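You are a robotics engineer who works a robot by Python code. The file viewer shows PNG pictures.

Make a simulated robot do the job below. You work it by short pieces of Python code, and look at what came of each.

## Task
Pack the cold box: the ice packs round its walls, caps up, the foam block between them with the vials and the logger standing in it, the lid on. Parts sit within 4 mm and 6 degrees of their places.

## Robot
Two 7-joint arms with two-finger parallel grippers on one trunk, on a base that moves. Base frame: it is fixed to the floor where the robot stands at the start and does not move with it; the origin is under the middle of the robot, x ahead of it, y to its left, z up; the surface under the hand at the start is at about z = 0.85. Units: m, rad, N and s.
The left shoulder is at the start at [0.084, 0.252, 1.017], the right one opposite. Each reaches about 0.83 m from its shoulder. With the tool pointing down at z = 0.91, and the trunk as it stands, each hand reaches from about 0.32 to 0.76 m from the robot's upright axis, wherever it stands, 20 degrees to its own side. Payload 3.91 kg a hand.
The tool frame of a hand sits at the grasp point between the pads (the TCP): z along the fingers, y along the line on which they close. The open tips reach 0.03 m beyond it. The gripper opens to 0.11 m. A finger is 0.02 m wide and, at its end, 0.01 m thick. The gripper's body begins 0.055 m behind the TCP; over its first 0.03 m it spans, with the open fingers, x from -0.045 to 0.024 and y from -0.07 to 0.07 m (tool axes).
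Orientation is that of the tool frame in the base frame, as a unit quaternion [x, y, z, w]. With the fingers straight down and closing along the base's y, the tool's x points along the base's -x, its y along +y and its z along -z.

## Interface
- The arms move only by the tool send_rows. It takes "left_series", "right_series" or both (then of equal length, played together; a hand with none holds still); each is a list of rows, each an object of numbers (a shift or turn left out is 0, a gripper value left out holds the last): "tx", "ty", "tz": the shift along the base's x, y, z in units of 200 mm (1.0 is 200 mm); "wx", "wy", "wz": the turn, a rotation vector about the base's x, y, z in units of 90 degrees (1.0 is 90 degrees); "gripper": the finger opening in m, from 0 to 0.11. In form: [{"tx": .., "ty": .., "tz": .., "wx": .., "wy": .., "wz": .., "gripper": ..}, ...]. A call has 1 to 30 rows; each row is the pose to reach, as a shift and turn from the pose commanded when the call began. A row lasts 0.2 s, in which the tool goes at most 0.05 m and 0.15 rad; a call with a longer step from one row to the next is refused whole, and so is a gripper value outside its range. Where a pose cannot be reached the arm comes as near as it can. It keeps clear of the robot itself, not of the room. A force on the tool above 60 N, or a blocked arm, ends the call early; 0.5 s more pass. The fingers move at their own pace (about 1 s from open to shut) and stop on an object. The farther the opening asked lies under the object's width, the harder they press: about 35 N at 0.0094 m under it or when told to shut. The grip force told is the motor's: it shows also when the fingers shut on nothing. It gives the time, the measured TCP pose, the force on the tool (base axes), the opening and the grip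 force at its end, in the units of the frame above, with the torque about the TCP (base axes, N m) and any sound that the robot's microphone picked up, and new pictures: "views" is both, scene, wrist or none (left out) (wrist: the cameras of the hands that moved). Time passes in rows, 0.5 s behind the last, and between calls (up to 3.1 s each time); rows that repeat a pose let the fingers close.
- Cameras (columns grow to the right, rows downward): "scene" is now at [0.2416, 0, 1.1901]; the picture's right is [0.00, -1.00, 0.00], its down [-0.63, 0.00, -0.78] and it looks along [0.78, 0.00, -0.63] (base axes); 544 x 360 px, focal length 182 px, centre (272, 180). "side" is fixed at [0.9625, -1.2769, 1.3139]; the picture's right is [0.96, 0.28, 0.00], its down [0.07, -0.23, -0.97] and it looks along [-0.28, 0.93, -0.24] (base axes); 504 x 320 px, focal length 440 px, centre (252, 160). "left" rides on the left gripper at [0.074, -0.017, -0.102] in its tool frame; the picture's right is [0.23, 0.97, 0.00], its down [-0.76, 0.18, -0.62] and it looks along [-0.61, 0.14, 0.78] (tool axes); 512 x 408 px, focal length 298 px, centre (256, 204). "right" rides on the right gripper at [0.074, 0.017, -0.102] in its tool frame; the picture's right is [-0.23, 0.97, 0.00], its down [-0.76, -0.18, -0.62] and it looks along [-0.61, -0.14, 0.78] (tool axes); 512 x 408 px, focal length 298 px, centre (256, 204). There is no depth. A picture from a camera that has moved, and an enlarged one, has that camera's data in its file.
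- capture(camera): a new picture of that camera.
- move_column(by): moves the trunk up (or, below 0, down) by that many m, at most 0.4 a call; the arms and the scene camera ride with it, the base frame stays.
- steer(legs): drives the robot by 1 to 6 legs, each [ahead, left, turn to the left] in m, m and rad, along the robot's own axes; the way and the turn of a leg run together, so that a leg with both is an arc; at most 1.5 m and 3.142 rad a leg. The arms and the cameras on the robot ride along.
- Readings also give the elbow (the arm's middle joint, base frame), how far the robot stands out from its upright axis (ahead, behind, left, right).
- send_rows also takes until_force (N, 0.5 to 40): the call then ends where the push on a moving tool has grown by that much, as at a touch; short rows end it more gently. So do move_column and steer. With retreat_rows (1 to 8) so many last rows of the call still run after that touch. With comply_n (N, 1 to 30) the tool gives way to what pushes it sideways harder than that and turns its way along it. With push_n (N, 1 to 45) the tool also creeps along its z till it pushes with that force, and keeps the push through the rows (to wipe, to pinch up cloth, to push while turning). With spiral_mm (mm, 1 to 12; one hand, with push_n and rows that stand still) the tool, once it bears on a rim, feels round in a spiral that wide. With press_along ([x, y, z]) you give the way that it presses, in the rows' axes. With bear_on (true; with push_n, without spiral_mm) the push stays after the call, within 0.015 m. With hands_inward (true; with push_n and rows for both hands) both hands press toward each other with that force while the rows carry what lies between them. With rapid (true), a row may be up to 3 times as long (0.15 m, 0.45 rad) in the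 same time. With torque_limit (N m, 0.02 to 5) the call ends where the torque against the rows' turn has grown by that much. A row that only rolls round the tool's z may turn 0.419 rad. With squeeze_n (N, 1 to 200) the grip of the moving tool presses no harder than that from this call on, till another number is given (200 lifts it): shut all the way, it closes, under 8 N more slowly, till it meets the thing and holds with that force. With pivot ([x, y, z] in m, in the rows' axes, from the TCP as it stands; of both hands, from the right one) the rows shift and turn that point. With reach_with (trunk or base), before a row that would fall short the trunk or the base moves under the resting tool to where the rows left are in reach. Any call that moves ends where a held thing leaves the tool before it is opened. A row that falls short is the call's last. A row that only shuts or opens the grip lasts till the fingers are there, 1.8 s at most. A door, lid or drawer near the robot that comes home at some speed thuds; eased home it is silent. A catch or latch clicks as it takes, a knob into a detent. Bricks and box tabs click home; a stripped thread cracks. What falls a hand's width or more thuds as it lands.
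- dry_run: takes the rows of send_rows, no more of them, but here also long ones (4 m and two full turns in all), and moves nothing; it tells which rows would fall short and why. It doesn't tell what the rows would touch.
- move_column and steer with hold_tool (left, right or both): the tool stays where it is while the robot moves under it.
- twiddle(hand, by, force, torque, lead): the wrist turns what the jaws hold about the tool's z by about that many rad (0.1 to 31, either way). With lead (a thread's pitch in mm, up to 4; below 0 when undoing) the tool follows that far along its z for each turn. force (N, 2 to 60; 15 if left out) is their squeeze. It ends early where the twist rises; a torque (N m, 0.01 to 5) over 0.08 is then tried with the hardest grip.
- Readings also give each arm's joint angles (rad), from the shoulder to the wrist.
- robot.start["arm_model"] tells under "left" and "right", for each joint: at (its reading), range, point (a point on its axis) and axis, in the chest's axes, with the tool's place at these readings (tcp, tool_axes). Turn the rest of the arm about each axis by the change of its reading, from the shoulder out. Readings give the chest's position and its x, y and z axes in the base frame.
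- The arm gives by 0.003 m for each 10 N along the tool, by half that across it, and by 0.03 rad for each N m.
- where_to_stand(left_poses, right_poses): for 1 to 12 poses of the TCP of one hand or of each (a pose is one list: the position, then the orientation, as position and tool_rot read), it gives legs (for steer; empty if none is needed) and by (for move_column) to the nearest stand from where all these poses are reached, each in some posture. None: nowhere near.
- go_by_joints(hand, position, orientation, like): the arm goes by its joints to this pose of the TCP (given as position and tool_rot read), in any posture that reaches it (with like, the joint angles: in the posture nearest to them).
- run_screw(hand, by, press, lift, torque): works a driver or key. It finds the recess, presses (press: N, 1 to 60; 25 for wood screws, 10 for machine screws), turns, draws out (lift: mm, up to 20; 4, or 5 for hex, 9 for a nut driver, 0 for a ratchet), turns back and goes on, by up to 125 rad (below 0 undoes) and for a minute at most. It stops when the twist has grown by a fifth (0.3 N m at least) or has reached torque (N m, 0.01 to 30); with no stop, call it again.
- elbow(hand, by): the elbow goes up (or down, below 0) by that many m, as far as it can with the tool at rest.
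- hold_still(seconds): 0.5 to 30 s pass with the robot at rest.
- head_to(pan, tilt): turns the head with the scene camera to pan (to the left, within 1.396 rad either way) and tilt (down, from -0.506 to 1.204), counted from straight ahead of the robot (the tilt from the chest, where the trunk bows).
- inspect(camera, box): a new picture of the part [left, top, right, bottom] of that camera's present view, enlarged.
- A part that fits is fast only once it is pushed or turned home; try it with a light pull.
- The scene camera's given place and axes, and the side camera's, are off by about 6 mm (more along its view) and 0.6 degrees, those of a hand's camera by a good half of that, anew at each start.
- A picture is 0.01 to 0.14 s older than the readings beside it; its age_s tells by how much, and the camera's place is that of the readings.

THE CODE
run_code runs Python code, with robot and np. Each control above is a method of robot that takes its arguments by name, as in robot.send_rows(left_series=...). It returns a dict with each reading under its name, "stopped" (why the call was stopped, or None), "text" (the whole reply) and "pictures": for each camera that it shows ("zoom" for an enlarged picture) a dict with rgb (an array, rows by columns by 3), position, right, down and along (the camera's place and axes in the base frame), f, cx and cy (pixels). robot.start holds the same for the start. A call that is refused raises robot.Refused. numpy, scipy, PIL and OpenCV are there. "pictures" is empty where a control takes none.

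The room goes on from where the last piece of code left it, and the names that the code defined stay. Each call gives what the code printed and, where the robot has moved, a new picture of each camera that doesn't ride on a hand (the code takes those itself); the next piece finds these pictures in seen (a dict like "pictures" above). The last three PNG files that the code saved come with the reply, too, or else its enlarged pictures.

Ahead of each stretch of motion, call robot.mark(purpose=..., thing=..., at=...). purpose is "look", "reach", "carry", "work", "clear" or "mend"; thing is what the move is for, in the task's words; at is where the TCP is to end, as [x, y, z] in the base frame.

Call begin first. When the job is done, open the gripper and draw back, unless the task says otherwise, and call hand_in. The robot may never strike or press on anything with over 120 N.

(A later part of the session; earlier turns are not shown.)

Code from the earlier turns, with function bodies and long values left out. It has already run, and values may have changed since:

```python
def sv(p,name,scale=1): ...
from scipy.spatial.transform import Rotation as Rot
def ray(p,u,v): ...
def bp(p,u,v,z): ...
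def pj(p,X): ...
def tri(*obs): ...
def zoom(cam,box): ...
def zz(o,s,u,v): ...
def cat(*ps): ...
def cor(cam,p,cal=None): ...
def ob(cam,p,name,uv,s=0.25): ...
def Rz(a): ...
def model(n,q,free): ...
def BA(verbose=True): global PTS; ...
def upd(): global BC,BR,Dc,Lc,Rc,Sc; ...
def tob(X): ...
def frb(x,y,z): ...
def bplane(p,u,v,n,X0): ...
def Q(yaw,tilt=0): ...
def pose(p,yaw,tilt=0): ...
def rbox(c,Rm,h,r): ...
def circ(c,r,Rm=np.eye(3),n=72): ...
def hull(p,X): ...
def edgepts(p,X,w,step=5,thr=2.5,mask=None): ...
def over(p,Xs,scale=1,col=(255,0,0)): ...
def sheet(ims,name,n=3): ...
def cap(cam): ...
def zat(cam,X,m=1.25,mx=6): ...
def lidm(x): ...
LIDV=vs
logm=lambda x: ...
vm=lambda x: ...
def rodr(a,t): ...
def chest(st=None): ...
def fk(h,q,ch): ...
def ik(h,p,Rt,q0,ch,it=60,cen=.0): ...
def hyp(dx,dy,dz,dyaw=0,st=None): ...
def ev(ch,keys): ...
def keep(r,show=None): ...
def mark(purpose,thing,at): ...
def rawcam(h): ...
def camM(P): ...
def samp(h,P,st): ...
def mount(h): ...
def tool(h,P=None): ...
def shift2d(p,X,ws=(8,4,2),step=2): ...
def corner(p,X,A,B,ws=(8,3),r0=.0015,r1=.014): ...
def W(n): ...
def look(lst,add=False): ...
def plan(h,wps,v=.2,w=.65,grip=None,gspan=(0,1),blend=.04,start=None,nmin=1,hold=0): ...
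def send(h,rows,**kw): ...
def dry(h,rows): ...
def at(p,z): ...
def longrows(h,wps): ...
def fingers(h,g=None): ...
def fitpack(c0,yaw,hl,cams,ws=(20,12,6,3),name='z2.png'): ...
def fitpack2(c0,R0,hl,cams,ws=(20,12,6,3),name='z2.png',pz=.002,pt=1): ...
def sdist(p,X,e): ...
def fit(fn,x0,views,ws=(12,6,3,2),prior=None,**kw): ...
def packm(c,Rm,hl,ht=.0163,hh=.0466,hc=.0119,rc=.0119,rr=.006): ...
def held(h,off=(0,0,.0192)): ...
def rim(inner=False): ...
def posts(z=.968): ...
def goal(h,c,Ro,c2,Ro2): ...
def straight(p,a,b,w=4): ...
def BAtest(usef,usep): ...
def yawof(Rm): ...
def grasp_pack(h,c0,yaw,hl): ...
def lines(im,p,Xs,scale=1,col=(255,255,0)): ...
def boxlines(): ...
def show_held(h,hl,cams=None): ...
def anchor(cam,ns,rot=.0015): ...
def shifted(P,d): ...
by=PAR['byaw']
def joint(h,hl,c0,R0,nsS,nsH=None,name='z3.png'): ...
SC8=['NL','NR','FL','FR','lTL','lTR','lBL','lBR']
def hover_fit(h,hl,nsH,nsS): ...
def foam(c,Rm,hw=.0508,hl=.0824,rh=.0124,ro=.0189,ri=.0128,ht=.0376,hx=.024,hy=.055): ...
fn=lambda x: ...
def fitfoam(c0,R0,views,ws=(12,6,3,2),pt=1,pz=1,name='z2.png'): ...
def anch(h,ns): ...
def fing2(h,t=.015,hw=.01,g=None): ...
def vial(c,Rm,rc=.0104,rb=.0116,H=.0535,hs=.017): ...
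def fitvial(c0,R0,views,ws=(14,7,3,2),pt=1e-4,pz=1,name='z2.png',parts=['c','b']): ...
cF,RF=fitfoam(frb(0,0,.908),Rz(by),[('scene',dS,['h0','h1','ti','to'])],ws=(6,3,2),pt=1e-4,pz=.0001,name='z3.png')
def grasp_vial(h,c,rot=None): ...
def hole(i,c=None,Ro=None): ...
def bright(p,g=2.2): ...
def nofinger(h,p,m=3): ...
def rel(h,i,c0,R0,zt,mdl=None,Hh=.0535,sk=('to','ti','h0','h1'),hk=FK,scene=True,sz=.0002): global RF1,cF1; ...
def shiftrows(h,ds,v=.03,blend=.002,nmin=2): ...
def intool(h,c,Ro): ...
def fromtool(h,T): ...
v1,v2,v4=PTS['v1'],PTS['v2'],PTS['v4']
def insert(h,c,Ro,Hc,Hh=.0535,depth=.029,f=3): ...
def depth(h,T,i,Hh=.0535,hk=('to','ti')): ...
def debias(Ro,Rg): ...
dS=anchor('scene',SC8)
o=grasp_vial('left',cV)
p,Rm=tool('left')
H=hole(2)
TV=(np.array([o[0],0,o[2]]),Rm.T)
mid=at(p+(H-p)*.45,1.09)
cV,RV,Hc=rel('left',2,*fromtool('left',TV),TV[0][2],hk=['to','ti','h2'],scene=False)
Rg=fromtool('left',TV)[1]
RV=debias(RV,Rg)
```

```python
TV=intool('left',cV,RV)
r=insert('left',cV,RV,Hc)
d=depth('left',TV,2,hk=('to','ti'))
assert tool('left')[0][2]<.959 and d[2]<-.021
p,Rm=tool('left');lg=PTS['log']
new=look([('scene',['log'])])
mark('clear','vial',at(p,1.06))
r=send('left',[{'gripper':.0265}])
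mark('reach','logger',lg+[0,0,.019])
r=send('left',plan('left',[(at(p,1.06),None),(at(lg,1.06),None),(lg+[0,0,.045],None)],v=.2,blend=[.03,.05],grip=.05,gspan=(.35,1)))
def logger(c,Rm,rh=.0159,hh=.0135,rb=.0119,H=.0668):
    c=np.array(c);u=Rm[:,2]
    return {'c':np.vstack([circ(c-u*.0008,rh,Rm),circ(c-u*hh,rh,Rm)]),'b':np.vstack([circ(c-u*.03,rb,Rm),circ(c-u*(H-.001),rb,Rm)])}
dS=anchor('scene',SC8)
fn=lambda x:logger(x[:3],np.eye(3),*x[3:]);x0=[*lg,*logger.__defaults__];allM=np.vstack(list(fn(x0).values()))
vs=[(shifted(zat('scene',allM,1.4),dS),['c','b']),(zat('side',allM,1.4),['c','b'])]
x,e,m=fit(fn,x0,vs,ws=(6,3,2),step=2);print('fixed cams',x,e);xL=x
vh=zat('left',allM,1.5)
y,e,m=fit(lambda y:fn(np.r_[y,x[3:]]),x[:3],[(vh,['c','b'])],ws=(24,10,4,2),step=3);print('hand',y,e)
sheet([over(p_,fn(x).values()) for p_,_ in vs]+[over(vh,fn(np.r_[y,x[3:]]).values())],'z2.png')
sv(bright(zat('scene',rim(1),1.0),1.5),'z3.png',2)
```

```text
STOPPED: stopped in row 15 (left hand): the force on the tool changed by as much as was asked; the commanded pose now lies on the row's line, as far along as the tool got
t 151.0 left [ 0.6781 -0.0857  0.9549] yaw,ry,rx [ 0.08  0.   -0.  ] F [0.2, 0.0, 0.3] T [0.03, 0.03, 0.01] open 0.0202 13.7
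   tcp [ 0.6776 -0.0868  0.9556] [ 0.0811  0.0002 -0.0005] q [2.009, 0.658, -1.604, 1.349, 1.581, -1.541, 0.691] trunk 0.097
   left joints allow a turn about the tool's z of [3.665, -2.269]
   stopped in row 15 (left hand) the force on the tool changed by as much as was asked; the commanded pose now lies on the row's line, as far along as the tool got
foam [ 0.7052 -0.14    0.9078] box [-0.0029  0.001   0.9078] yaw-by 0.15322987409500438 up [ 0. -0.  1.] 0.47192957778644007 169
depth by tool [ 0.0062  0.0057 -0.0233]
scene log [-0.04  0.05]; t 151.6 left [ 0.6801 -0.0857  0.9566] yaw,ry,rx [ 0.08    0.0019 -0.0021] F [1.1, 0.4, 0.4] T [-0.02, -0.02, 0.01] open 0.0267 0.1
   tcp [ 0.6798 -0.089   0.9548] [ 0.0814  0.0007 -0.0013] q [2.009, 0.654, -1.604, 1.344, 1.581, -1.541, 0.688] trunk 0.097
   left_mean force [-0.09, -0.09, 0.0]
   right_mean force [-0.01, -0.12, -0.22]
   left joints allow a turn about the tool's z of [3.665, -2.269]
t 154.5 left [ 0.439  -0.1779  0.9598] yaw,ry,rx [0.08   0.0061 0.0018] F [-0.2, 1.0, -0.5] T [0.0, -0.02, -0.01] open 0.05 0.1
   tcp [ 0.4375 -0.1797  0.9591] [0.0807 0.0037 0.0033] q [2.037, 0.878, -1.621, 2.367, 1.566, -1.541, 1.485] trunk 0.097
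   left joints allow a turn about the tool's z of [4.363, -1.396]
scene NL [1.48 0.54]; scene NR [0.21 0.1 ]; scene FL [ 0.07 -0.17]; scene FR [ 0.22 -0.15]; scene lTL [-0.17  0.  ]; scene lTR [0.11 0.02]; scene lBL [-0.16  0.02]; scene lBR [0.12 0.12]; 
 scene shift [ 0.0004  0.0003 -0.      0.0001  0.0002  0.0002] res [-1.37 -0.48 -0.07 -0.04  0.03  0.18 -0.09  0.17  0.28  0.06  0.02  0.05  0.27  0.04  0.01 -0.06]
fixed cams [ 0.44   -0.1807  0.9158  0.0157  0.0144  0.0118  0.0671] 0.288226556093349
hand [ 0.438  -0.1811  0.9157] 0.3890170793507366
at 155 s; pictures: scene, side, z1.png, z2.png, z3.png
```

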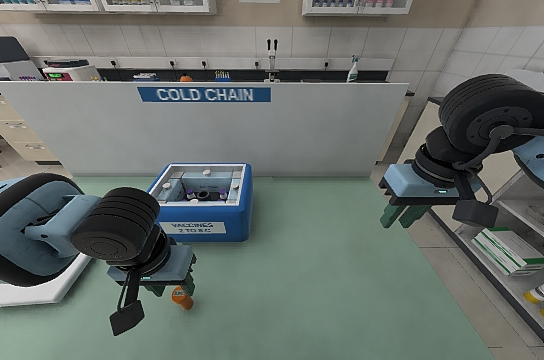

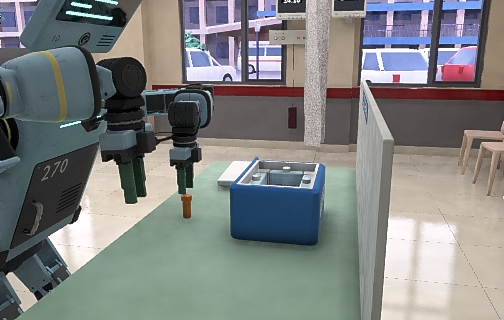

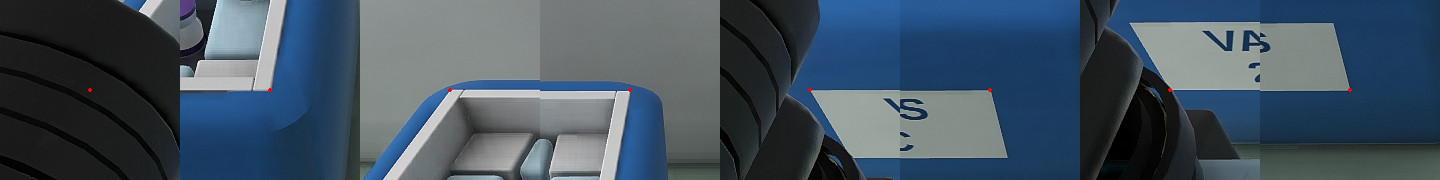

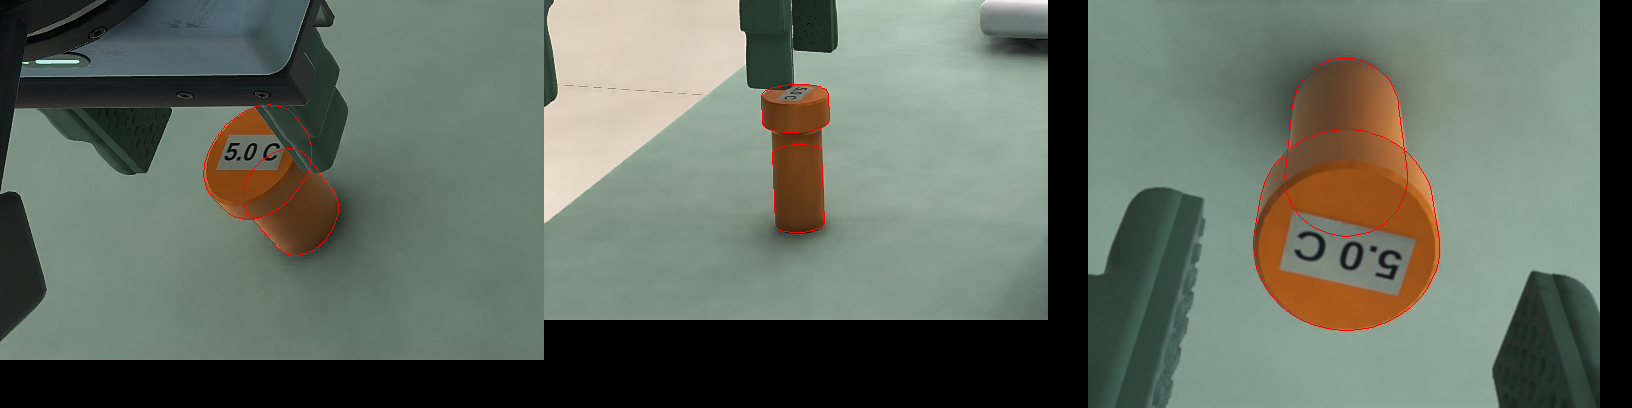

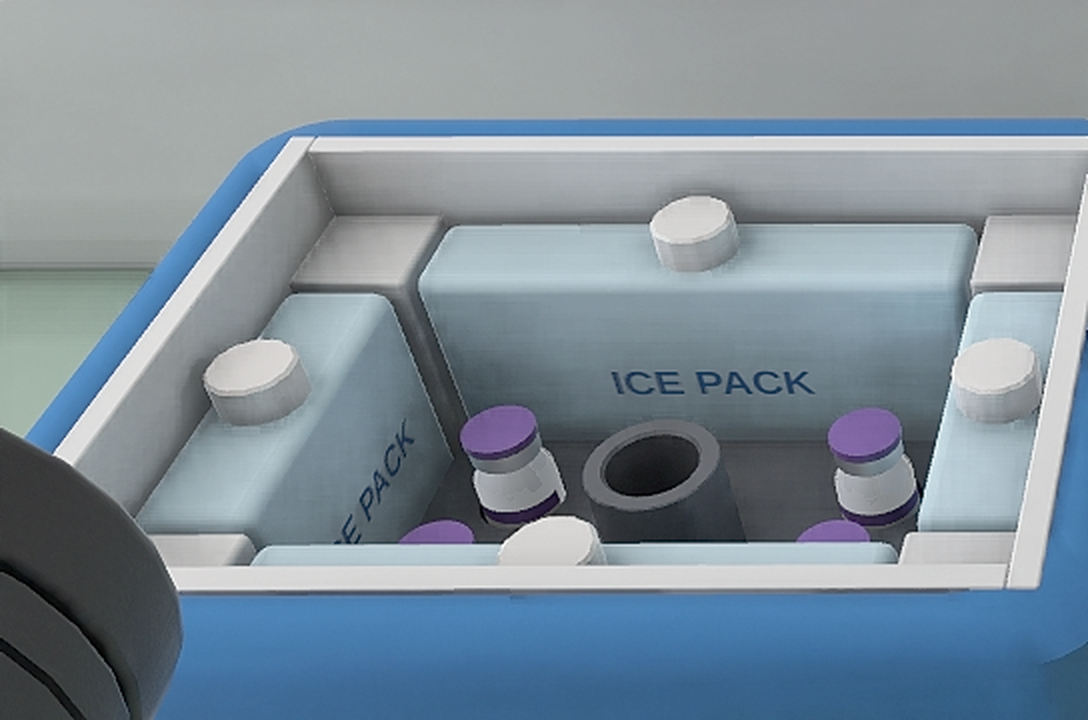

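```python
logger.__defaults__=tuple(xL[3:]);HL=xL[6]
t=y+[0,0,.0187];mark('reach','logger',t)
r=send('left',plan('left',[(t,None)],v=.06))
vh=zat('left',allM,1.5);vh['mask']=nofinger('left',vh)
y,e,m=fit(lambda y:logger(y,np.eye(3)),y,[(vh,['c','b'])],ws=(24,10,4,2),step=3)
p,Rm=tool('left');o=Rm.T@(y-p);print('in tool',o,e)
assert abs(o[0])<.003 and abs(o[1])<.0025 and .0165<o[2]<.022
r=send('left',[{'gripper':0.0}],squeeze_n=15)
assert .028<r['left_opening']<.034
TV=(np.array([o[0],0,o[2]]),Rm.T);H=frb(-.001,.0004,0)
mark('carry','logger',at(H,.98))
r=send('left',plan('left',[(at(p,1.105),None),(at(H,1.105),None),(at(H,1.042),None)],v=.17,blend=[.06,.025]))
cV,RV,Hc=rel('left',None,*fromtool('left',TV),TV[0][2],mdl=logger,Hh=HL,hk=['to','ti'],sk=('to','ti'))
sv(bright(cap('left'),1.5),'z3.png',2)
```

```text
t 155.8 left [ 0.4395 -0.1789  0.9356] yaw,ry,rx [0.08   0.0041 0.0018] F [-0.2, -0.7, 0.2] T [0.02, -0.02, -0.02] open 0.05 0.0
   tcp [ 0.4378 -0.1795  0.9361] [0.0801 0.0037 0.0027] q [1.984, 0.876, -1.653, 2.358, 1.492, -1.513, 1.484] trunk 0.097
   left joints allow a turn about the tool's z of [4.363, -1.396]
in tool [ 0.0005 -0.0013  0.0208] 0.3741784082346644
t 157.1 left [ 0.4391 -0.1793  0.935 ] yaw,ry,rx [0.08   0.0041 0.0018] F [0.0, 1.0, 0.3] T [0.0, -0.01, -0.01] open 0.0312 12.2
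   tcp [ 0.4394 -0.1801  0.9361] [0.0811 0.0023 0.0018] q [1.984, 0.873, -1.653, 2.358, 1.491, -1.513, 1.487] trunk 0.097
   left_mean force [0.15, 0.02, 0.13]
   right_mean force [0.13, 0.01, 0.07]
   left joints allow a turn about the tool's z of [4.363, -1.396]
t 160.8 left [ 0.7089 -0.1411  1.0398] yaw,ry,rx [0.08   0.0061 0.0018] F [-0.1, -0.3, 0.5] T [0.06, -0.01, 0.02] open 0.0308 12.7
   tcp [ 0.7078 -0.1422  1.0402] [0.0796 0.0029 0.0026] q [2.133, 0.464, -1.56, 1.154, 1.648, -1.681, 0.693] trunk 0.097
   left joints allow a turn about the tool's z of [3.665, -2.269]
foam(hand) [-0.0022 -0.0004  0.9096] 0.05251481931581646 0.25842658405184693 325
scene shift [0.0009 0.0002 0.    ] 0.32745961238483545
in tool [ 0.0009 -0.0001  0.0188] up [-0.0047 -0.0002  1.    ] bottom-hole [ 0.0012 -0.0009  0.008 ] top-hole [ 0.0009 -0.0009  0.0751] 0.41 440
in tool [ 0.0009 -0.0001  0.0188] up [-0.0047 -0.0002  1.    ] bottom-hole [ 0.0012 -0.0009  0.008 ] top-hole [ 0.0009 -0.0009  0.0751] 0.38 440
at 161 s; pictures: scene, side, z2.png, z1.png, z3.png
```

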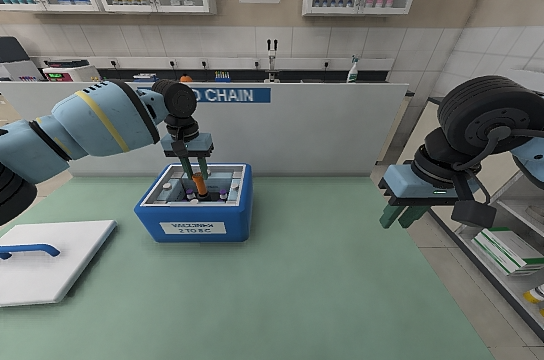

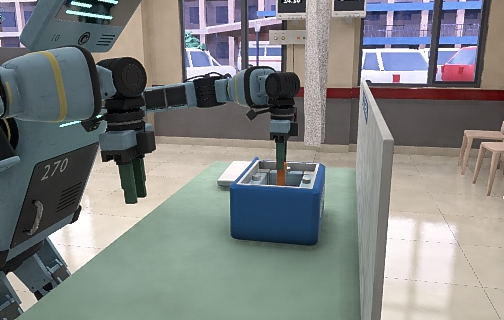

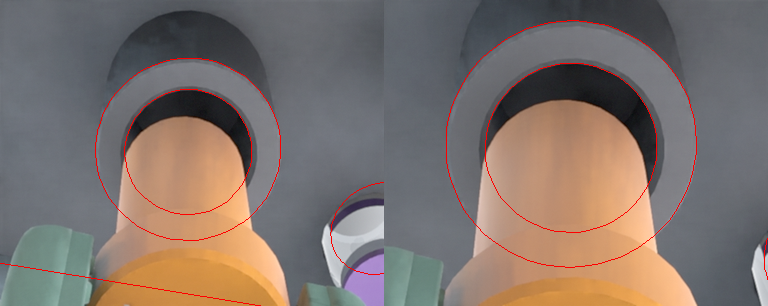

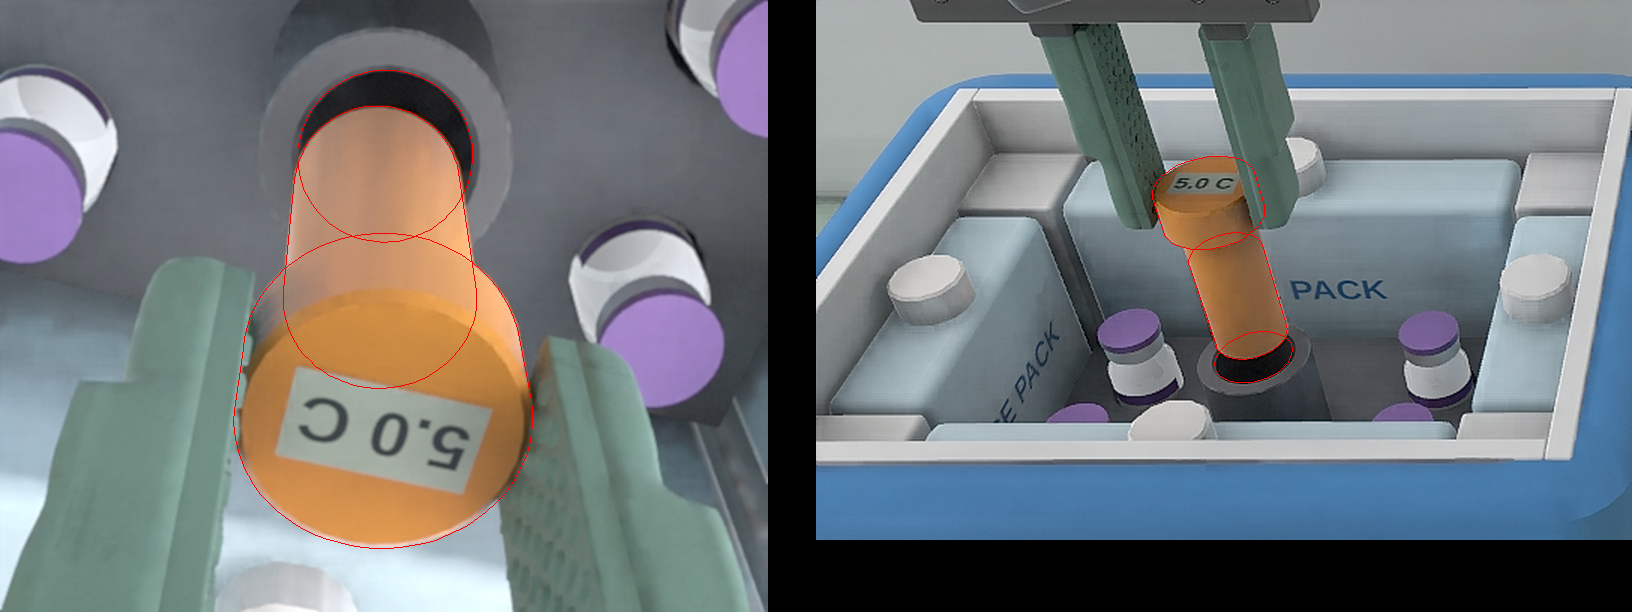

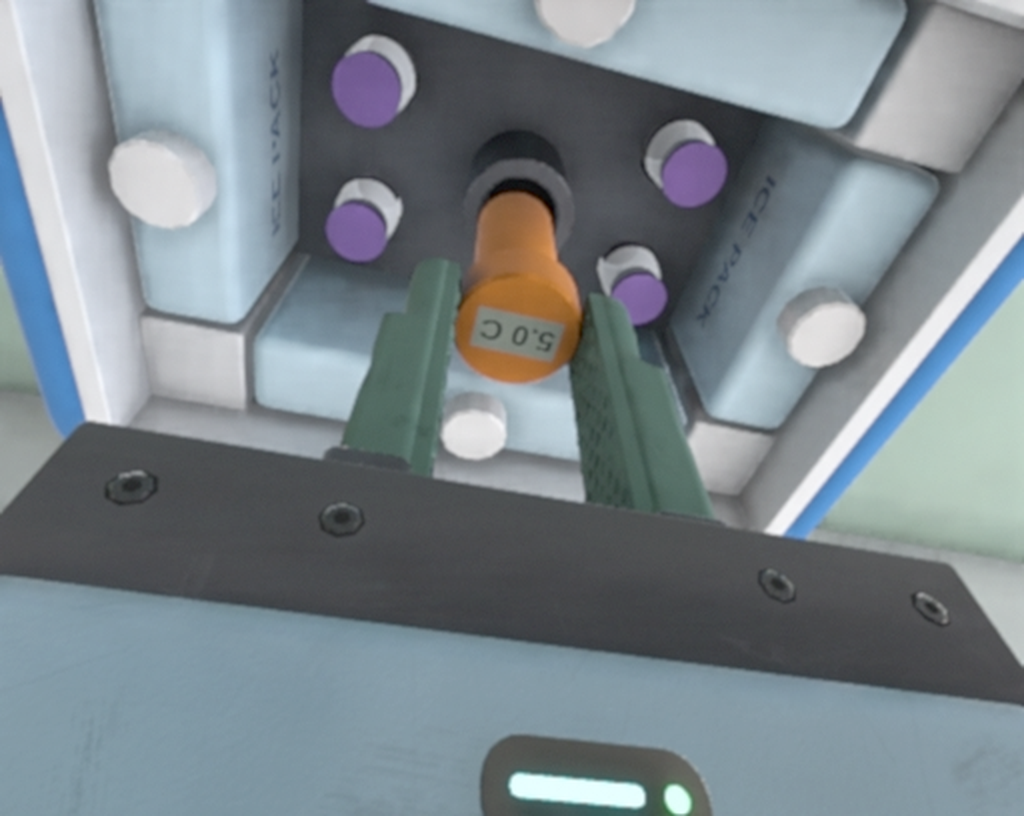

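```python
TV=intool('left',cV,RV)
r=insert('left',cV-[.0006,0,0],RV,Hc,Hh=HL,depth=.056)
dS=anchor('scene',['NL','NR','FR','lTL','lTR','lBL','lBR'])
c,Ro=fromtool('left',TV);print('top',tob(c),'bottom',tob(c-Ro[:,2]*HL))
M=list(logger(c,Ro).values())+[foam(cF,RF)['to']]
sheet([over(bright(zat(k,np.vstack(M),1.4),1.6),[],1.5) for k in('left','scene')],'z1.png')
```

```text
STOPPED: stopped in row 15 (left hand): the force on the tool changed by as much as was asked; the commanded pose now lies on the row's line, as far along as the tool got
t 164.2 left [ 0.7072 -0.1389  0.9949] yaw,ry,rx [0.08   0.0041 0.0018] F [-0.4, 0.0, 0.0] T [0.03, 0.0, 0.0] open 0.0308 12.5
   tcp [ 0.7065 -0.1399  0.9944] [0.0808 0.0023 0.0013] q [2.054, 0.478, -1.567, 1.182, 1.6, -1.614, 0.702] trunk 0.096
   left joints allow a turn about the tool's z of [3.665, -2.269]
   stopped in row 15 (left hand) the force on the tool changed by as much as was asked; the commanded pose now lies on the row's line, as far along as the tool got
scene NL [-0.15  0.02]; scene NR [0.19 0.1 ]; scene FR [ 0.23 -0.21]; scene lTL [-0.21  0.06]; scene lTR [0.1  0.12]; scene lBL [-0.23  0.02]; scene lBR [0.1  0.12]; 
 scene shift [ 0.0009  0.0006 -0.0007 -0.0003  0.      0.0002] res [-0.   -0.01 -0.1  -0.06 -0.13  0.16  0.1  -0.01 -0.04 -0.05  0.14  0.05 -0.05 -0.03]
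top [-0.0024  0.001   0.9755] bottom [-0.002   0.0009  0.9085]
at 164 s; pictures: scene, side, z1.png
```

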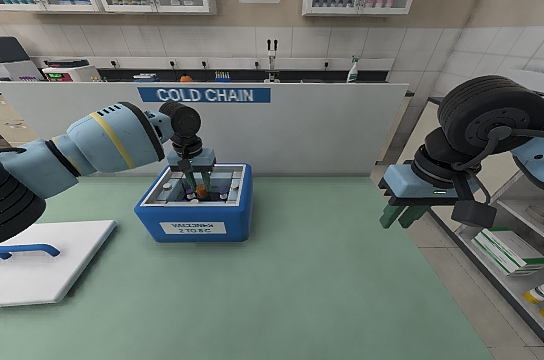

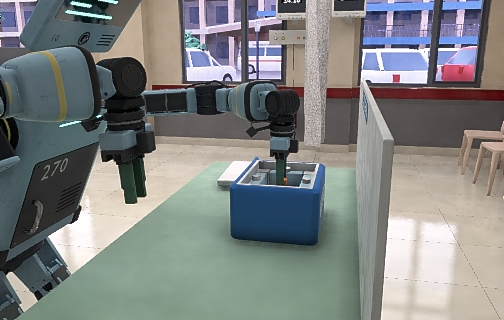

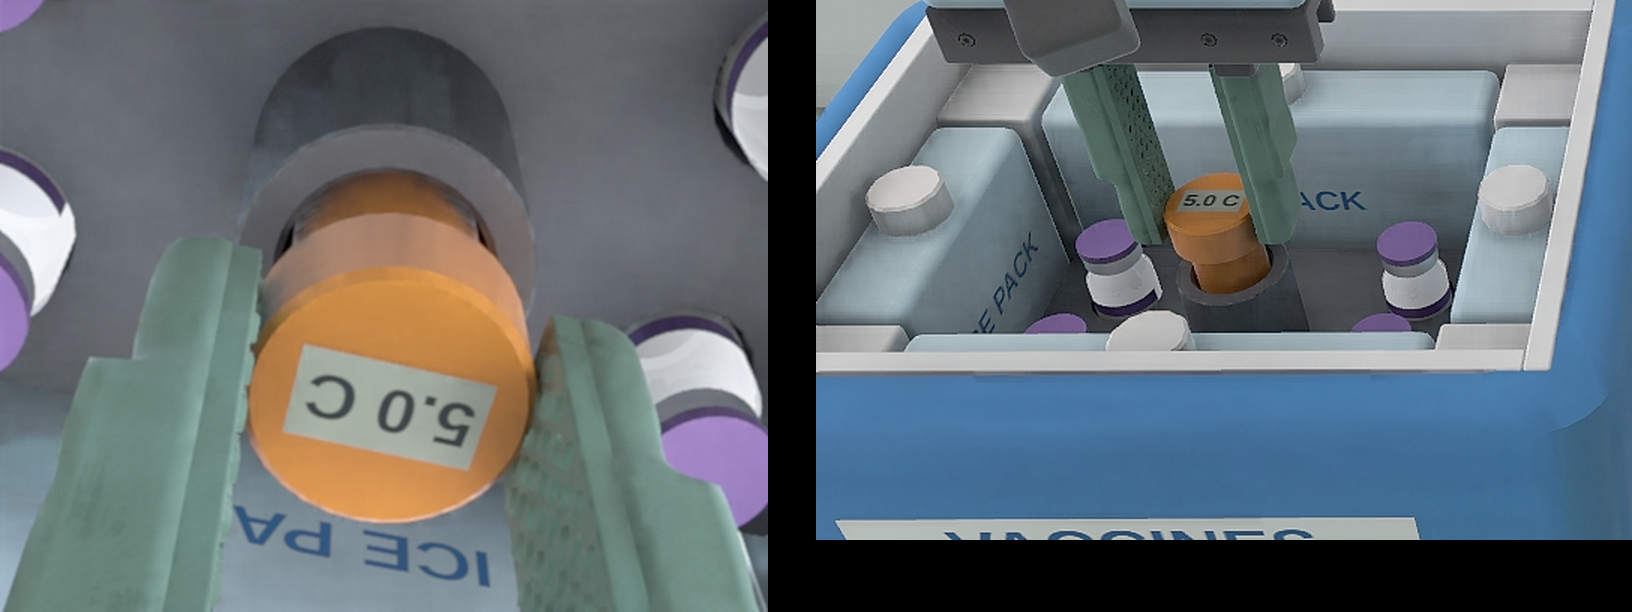

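```python
sv(bright(cap('left'),1.5),'z3.png',2)
def lidm2(c,Rm,hw=.1125,hl=.1448,th=.0215,hz=.0351,hr=.0079,rr=.006):
    c=np.array(c);u=Rm[:,2]   # c: centre of the top face
    return {'b':rbox(c-u*th/2,Rm,[hw,hl,th/2],rr),'h':rbox(c+u*hz,Rm,[hr,.05,hr],hr)}
vv=[(cor(p_['cam'],p_['raw']),ns) for p_,ns in LIDV]
fn=lambda x:lidm2(x[:3],Rz(x[3]),*x[4:]);x0=[.5111,.2662,.8785,.1431,*lidm2.__defaults__]
vv.append((zat('scene',fn(x0)['b'],1.05),['b','h']))
x,e,m=fit(fn,x0,vv,ws=(6,3,2));print(x,e,m);xLid=x;lidm2.__defaults__=tuple(x[4:]);cL=x[:3];yL=x[3];HZ=x[7]
p,Rm=tool('left')
mark('clear','logger',at(p,1.06))
r=send('left',[{'gripper':.044}])
mark('reach','lid',cL+[0,0,HZ+.01])
r=send('left',plan('left',[(at(p,1.06),None),(at(cL,1.04),Q(yL+np.pi/2)),(at(cL,.975),None)],v=.2,blend=[.025,.04]))
dS=anchor('scene',SC8)
z=shifted(zat('scene',rim(),1.05),dS);Ms=[]
for n,(a,b,yy,hl) in {'A':(0,.1015,-np.pi/2,.05),'B':(0,-.1015,-np.pi/2,.05),'C':(-.069,0,0,.0823),'D':(.069,0,0,.0823)}.items():
    f=lambda x:packm(frb(x[0],x[1],.9808),Rz(by+yy+x[2]),hl)
    x,e,m=fit(f,[a,b,0],[(z,['b','c'])],ws=(4,2),step=3);print(n,x,e);Ms+=list(f(x).values())
for i in range(4): Ms.append(vial(hole(i)+[0,0,.030],np.eye(3))['c'])
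Ms+=[logger(at(cF,.9755),np.eye(3))['c'],foam(cF,RF)['to']]
over(bright(z,1.5),Ms,2).save('z2.png')
M=list(fn(xLid).values());sheet([over(cap('left'),M,1.5),over(shifted(zat('scene',M[0],1.05),dS),M,1.5)],'z1.png')
```

```text
[0.5114 0.2651 0.8792 0.1383 0.1129 0.1454 0.0223 0.0347 0.0079 0.0077] 0.2653402102656628 1103
t 164.7 left [ 0.7072 -0.139   0.9949] yaw,ry,rx [0.08   0.0041 0.0018] F [0.4, -0.8, -0.3] T [-0.03, 0.0, -0.01] open 0.0439 0.1
   tcp [ 0.7066 -0.14    0.9944] [0.0807 0.0022 0.0014] q [2.054, 0.48, -1.567, 1.182, 1.6, -1.614, 0.702] trunk 0.096
   left_mean force [0.15, 0.27, 0.16]
   right_mean force [-0.27, 0.01, 0.18]
   left joints allow a turn about the tool's z of [3.665, -2.269]
t 168.5 left [0.5116 0.2661 0.9739] yaw,ry,rx [1.7024 0.003  0.0026] F [0.4, 0.0, -0.5] T [0.01, 0.02, 0.01] open 0.0439 0.1
   tcp [0.5121 0.2642 0.9734] [ 1.7075 -0.0003  0.0015] q [1.997, 1.368, -1.539, 1.304, 1.56, -1.593, 1.559] trunk 0.096
   left joints allow a turn about the tool's z of [4.538, -1.396]
scene NL [-0.04 -0.12]; scene NR [0.15 0.1 ]; scene FL [-0.01 -0.17]; scene FR [ 0.17 -0.15]; scene lTL [-0.18  0.15]; scene lTR [0.06 0.17]; scene lBL [-0.2   0.15]; scene lBR [0.06 0.17]; 
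 scene shift [ 0.0008  0.0005 -0.0006 -0.0005 -0.0001  0.0004] res [-0.08  0.13 -0.06 -0.03 -0.01  0.11 -0.07  0.14  0.09 -0.09 -0.02 -0.07  0.13 -0.07 -0.02 -0.06]
A [ 0.0007  0.1026 -0.0053] 0.27058448561129467
B [ 0.0006 -0.1015  0.0085] 0.2754945344072439
C [-0.0694 -0.001   0.0026] 0.23376907987562845
D [0.0688 0.0006 0.0047] 0.3081851272739513
at 169 s; pictures: scene, side, z3.png, z2.png, z1.png
```

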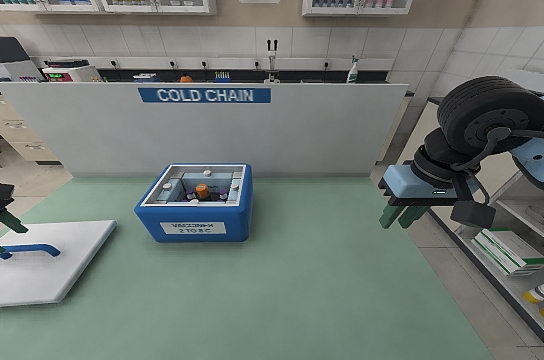

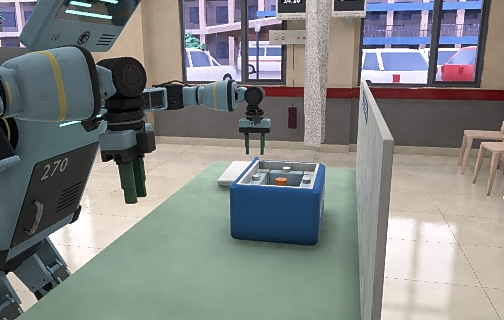

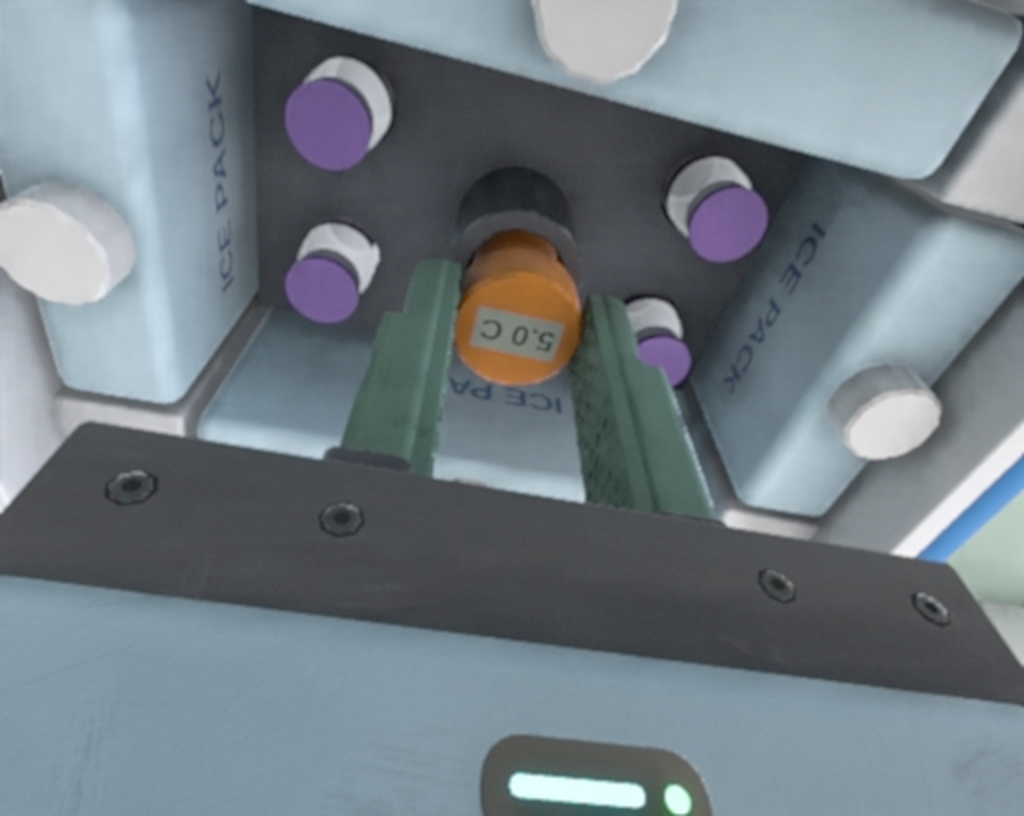

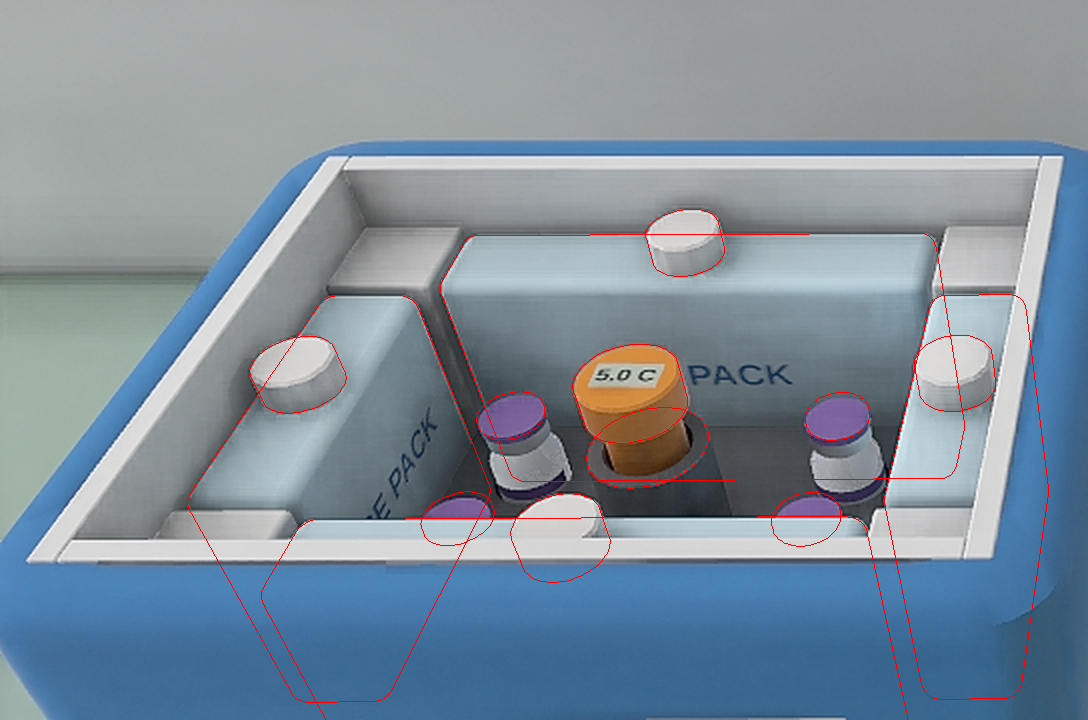

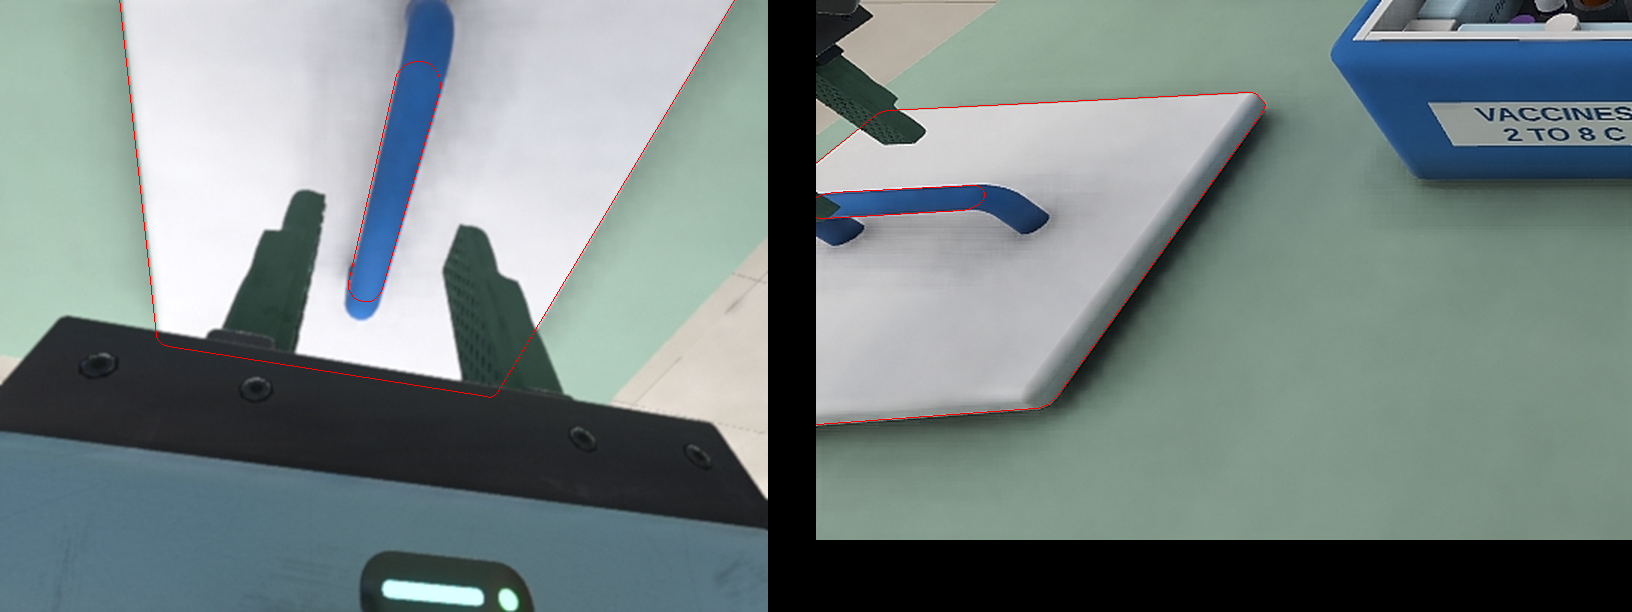

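```python
t=cL+[-.0008,0,HZ+.01];mark('reach','lid',t)
r=send('left',plan('left',[(t,None)],v=.08))
r=send('left',[{'gripper':0.0}],squeeze_n=200)
assert .011<r['left_opening']<.018
TL=intool('left',cL,Rz(yL));print(TL)
p,Rm=tool('left');g1=goal('left',cL,Rz(yL),frb(0,0,1.047),Rz(by));g2=goal('left',cL,Rz(yL),frb(0,0,1.034),Rz(by))
mark('carry','lid',at(g2[0],1.059))
r=send('left',plan('left',[(at(p,1.092),None),g1,g2],v=.14,blend=[.04,.012]))
def fitlid(c0,R0,ns=['lTL','lTR','lBL','lBR'],name='z2.png'):
    dS=anchor('scene',ns)
    fn=lambda x:lidm2(x[:3],Rot.from_rotvec(x[3:6]).as_matrix()@R0);x0=[*c0,0,0,0];B=fn(x0)['b']
    vs=[(shifted(zat('scene',np.vstack([B,fn(x0)['h']]),1.15),dS),['b','h']),(zat('side',np.vstack([B,fn(x0)['h']]),1.15),['b','h'])]
    x,e,m=fit(fn,x0,vs,ws=(10,5,3,2),step=3);Ro=Rot.from_rotvec(x[3:6]).as_matrix()@R0
    print('lid',tob(x[:3]),'yaw',yawof(Ro)-by,'up',BR.T@Ro[:,2],e,m)
    sheet([over(p,fn(x).values(),1.6) for p,_ in vs]+[over(p,[],1.6) for p,_ in vs],name,2);return x[:3],Ro
c0,R0=fromtool('left',TL);print('by tool',tob(c0),yawof(R0)-by,BR.T@R0[:,2])
cL2,RL2=fitlid(c0,R0)
```

```text
t 170.0 left [0.511  0.2676 0.926 ] yaw,ry,rx [1.7024 0.003  0.0026] F [0.0, -0.7, 0.1] T [0.01, -0.02, -0.02] open 0.0439 0.0
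   tcp [0.5109 0.2657 0.9264] [1.7064 0.0012 0.0035] q [1.943, 1.365, -1.627, 1.295, 1.587, -1.457, 1.553] trunk 0.096
   left joints allow a turn about the tool's z of [4.538, -1.396]
t 170.7 left [0.5112 0.2676 0.926 ] yaw,ry,rx [1.7024 0.0017 0.0041] F [0.2, -0.1, 0.2] T [0.03, 0.01, 0.04] open 0.0153 34.9
   tcp [0.5111 0.2657 0.9264] [1.7062 0.0009 0.0035] q [1.943, 1.365, -1.627, 1.293, 1.587, -1.457, 1.553] trunk 0.096
   left_mean force [0.03, -0.1, 0.02]
   right_mean force [-0.6, -0.11, 0.2]
   left joints allow a turn about the tool's z of [4.538, -1.396]
(array([ 0.0008, -0.0002,  0.0471]), array([[-0.0029, -1.    , -0.0036],
       [-1.    ,  0.0029,  0.0004],
       [-0.0004,  0.0036, -1.    ]]))
t 175.9 left [ 0.7066 -0.14    1.0817] yaw,ry,rx [ 1.6486 -0.0014  0.0015] F [-0.2, -0.1, -3.4] T [-0.03, -0.01, 0.0] open 0.0153 35.1
   tcp [ 0.7065 -0.1411  1.0812] [1.6525 0.0004 0.0004] q [2.178, 0.447, -1.515, 1.115, 1.655, -1.758, 2.248] trunk 0.096
   left joints allow a turn about the tool's z of [5.236, -0.698]
by tool [-0.0014 -0.0009  1.0341] 0.005567979409911286 [-0.      0.0031  1.    ]
scene lTL [-0.22  0.13]; scene lTR [0.05 0.12]; scene lBL [-0.25  0.06]; scene lBR [0.03 0.12]; 
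 scene shift [ 0.0004  0.0002 -0.0003 -0.0002 -0.0002 -0.0002] res [ 0.07 -0.02 -0.11 -0.02  0.12  0.05 -0.09 -0.01]
lid [-0.001   0.      1.0344] yaw 0.002884428926298685 up [-0.0007  0.0014  1.    ] 0.2461107444136985 805
at 176 s; pictures: scene, side, z1.png, z2.png
```

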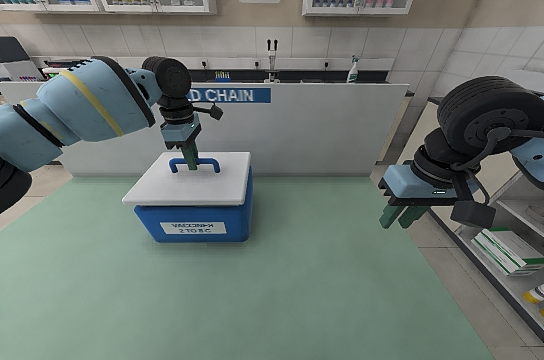

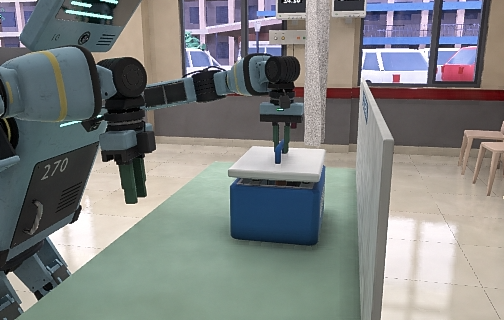

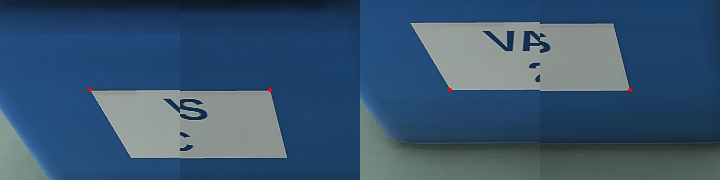

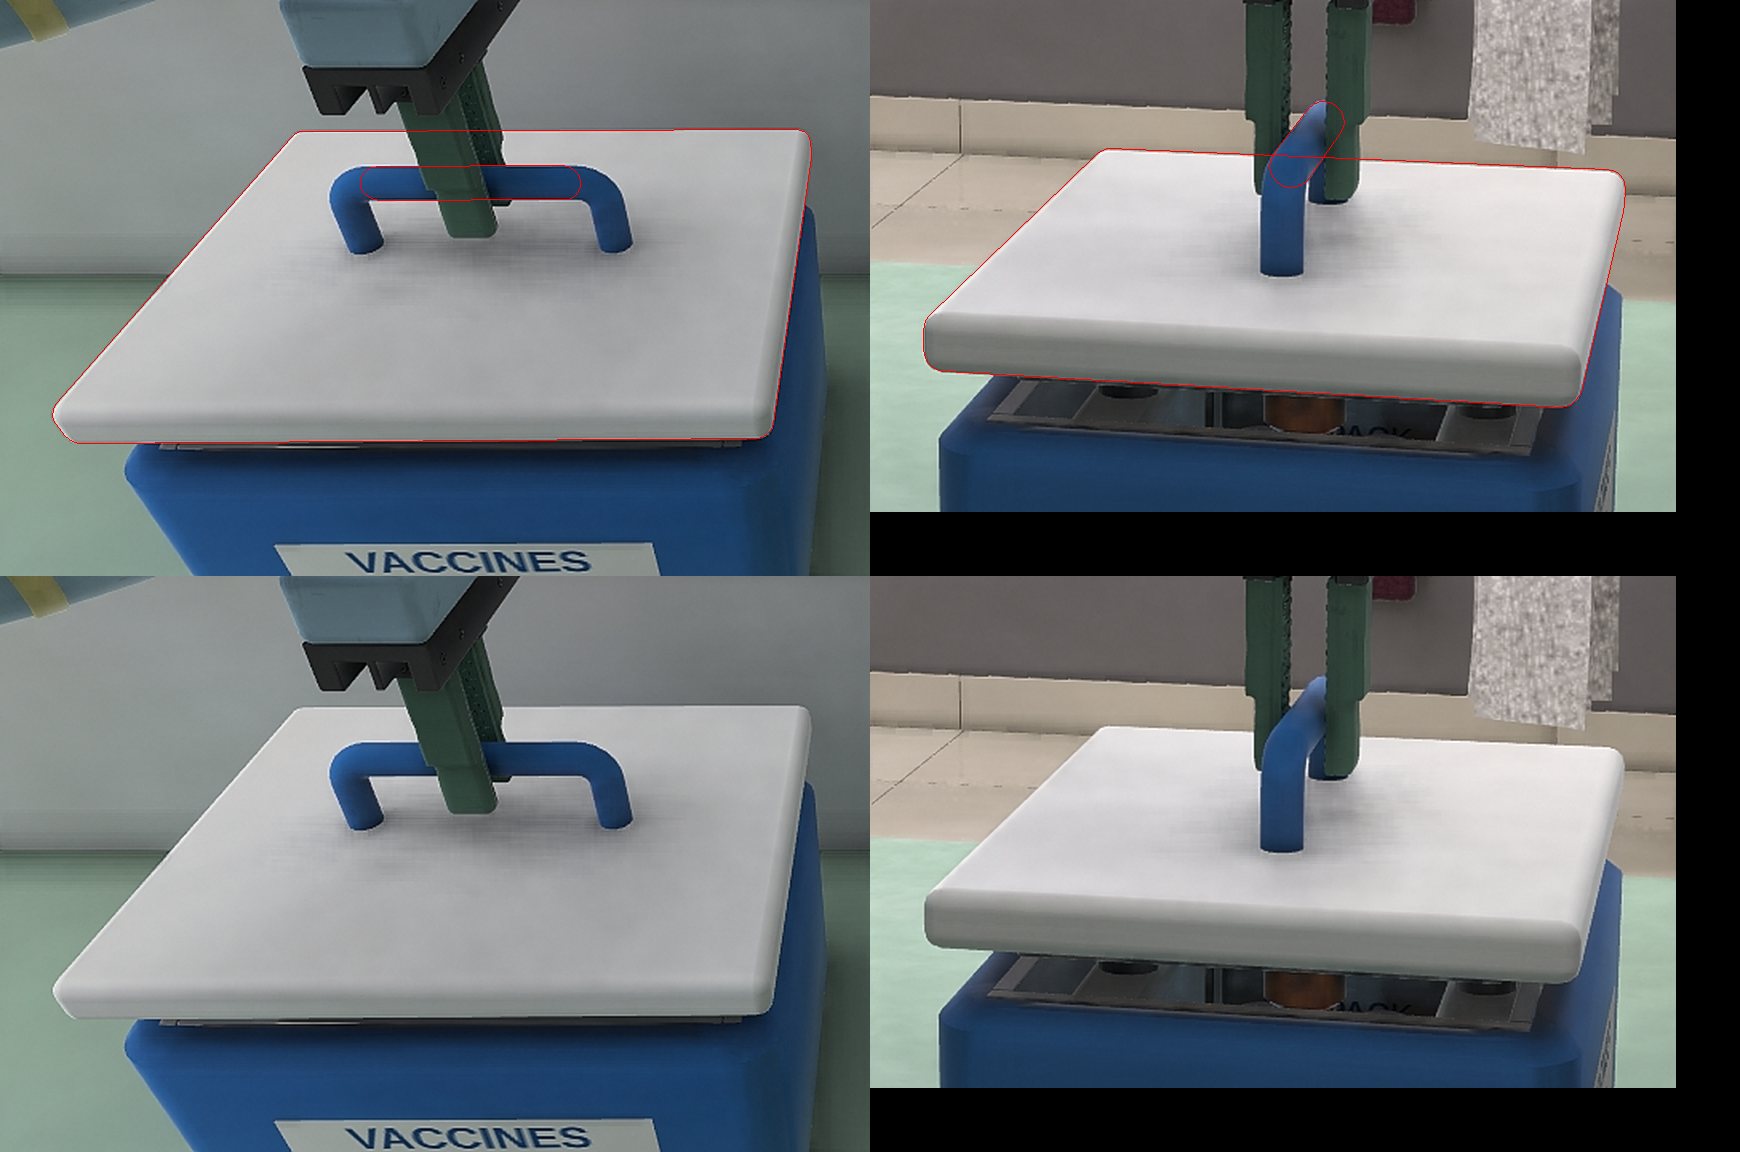

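```python
d=BR@np.array([.0012,0,0])
r=send('left',shiftrows('left',[d+[0,0,-.005],d+[0,0,-.026]],v=.015),until_force=10)
print(r['text'].split('\n')[0]);print([l for l in r['text'].split('\n') if 'sound' in l or 'click' in l])
cL2,RL2=fitlid(*fromtool('left',TL))
```

```text
STOPPED: stopped in row 11 (left hand): the force on the tool changed by as much as was asked; the commanded pose now lies on the row's line, as far along as the tool got
t 178.6 left [ 0.71   -0.1392  1.062 ] yaw,ry,rx [ 1.6471 -0.0014  0.0015] F [0.9, -0.8, -2.3] T [0.09, -0.12, 0.01] open 0.0153 35.3
   tcp [ 0.7087 -0.1403  1.0624] [1.6486 0.0005 0.0033] q [2.143, 0.452, -1.513, 1.122, 1.63, -1.731, 2.246] trunk 0.096
   left joints allow a turn about the tool's z of [5.236, -0.698]
   stopped in row 11 (left hand) the force on the tool changed by as much as was asked; the commanded pose now lies on the row's line, as far along as the tool got
time: 178.6
[]
scene lTL [-0.22  0.  ]; scene lTR [0.12 0.15]; scene lBL [-0.13  0.15]; scene lBR [0.07 0.02]; 
 scene shift [ 0.0004  0.0003 -0.0003 -0.0001 -0.0001 -0.0002] res [ 0.13  0.07 -0.13 -0.07  0.05 -0.06 -0.08  0.06]
lid [0.0015 0.0008 1.0149] yaw 0.000917032249099406 up [-0.001  -0.0001  1.    ] 0.24620902350341112 803
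at 179 s; pictures: scene, side, z1.png, z2.png
```

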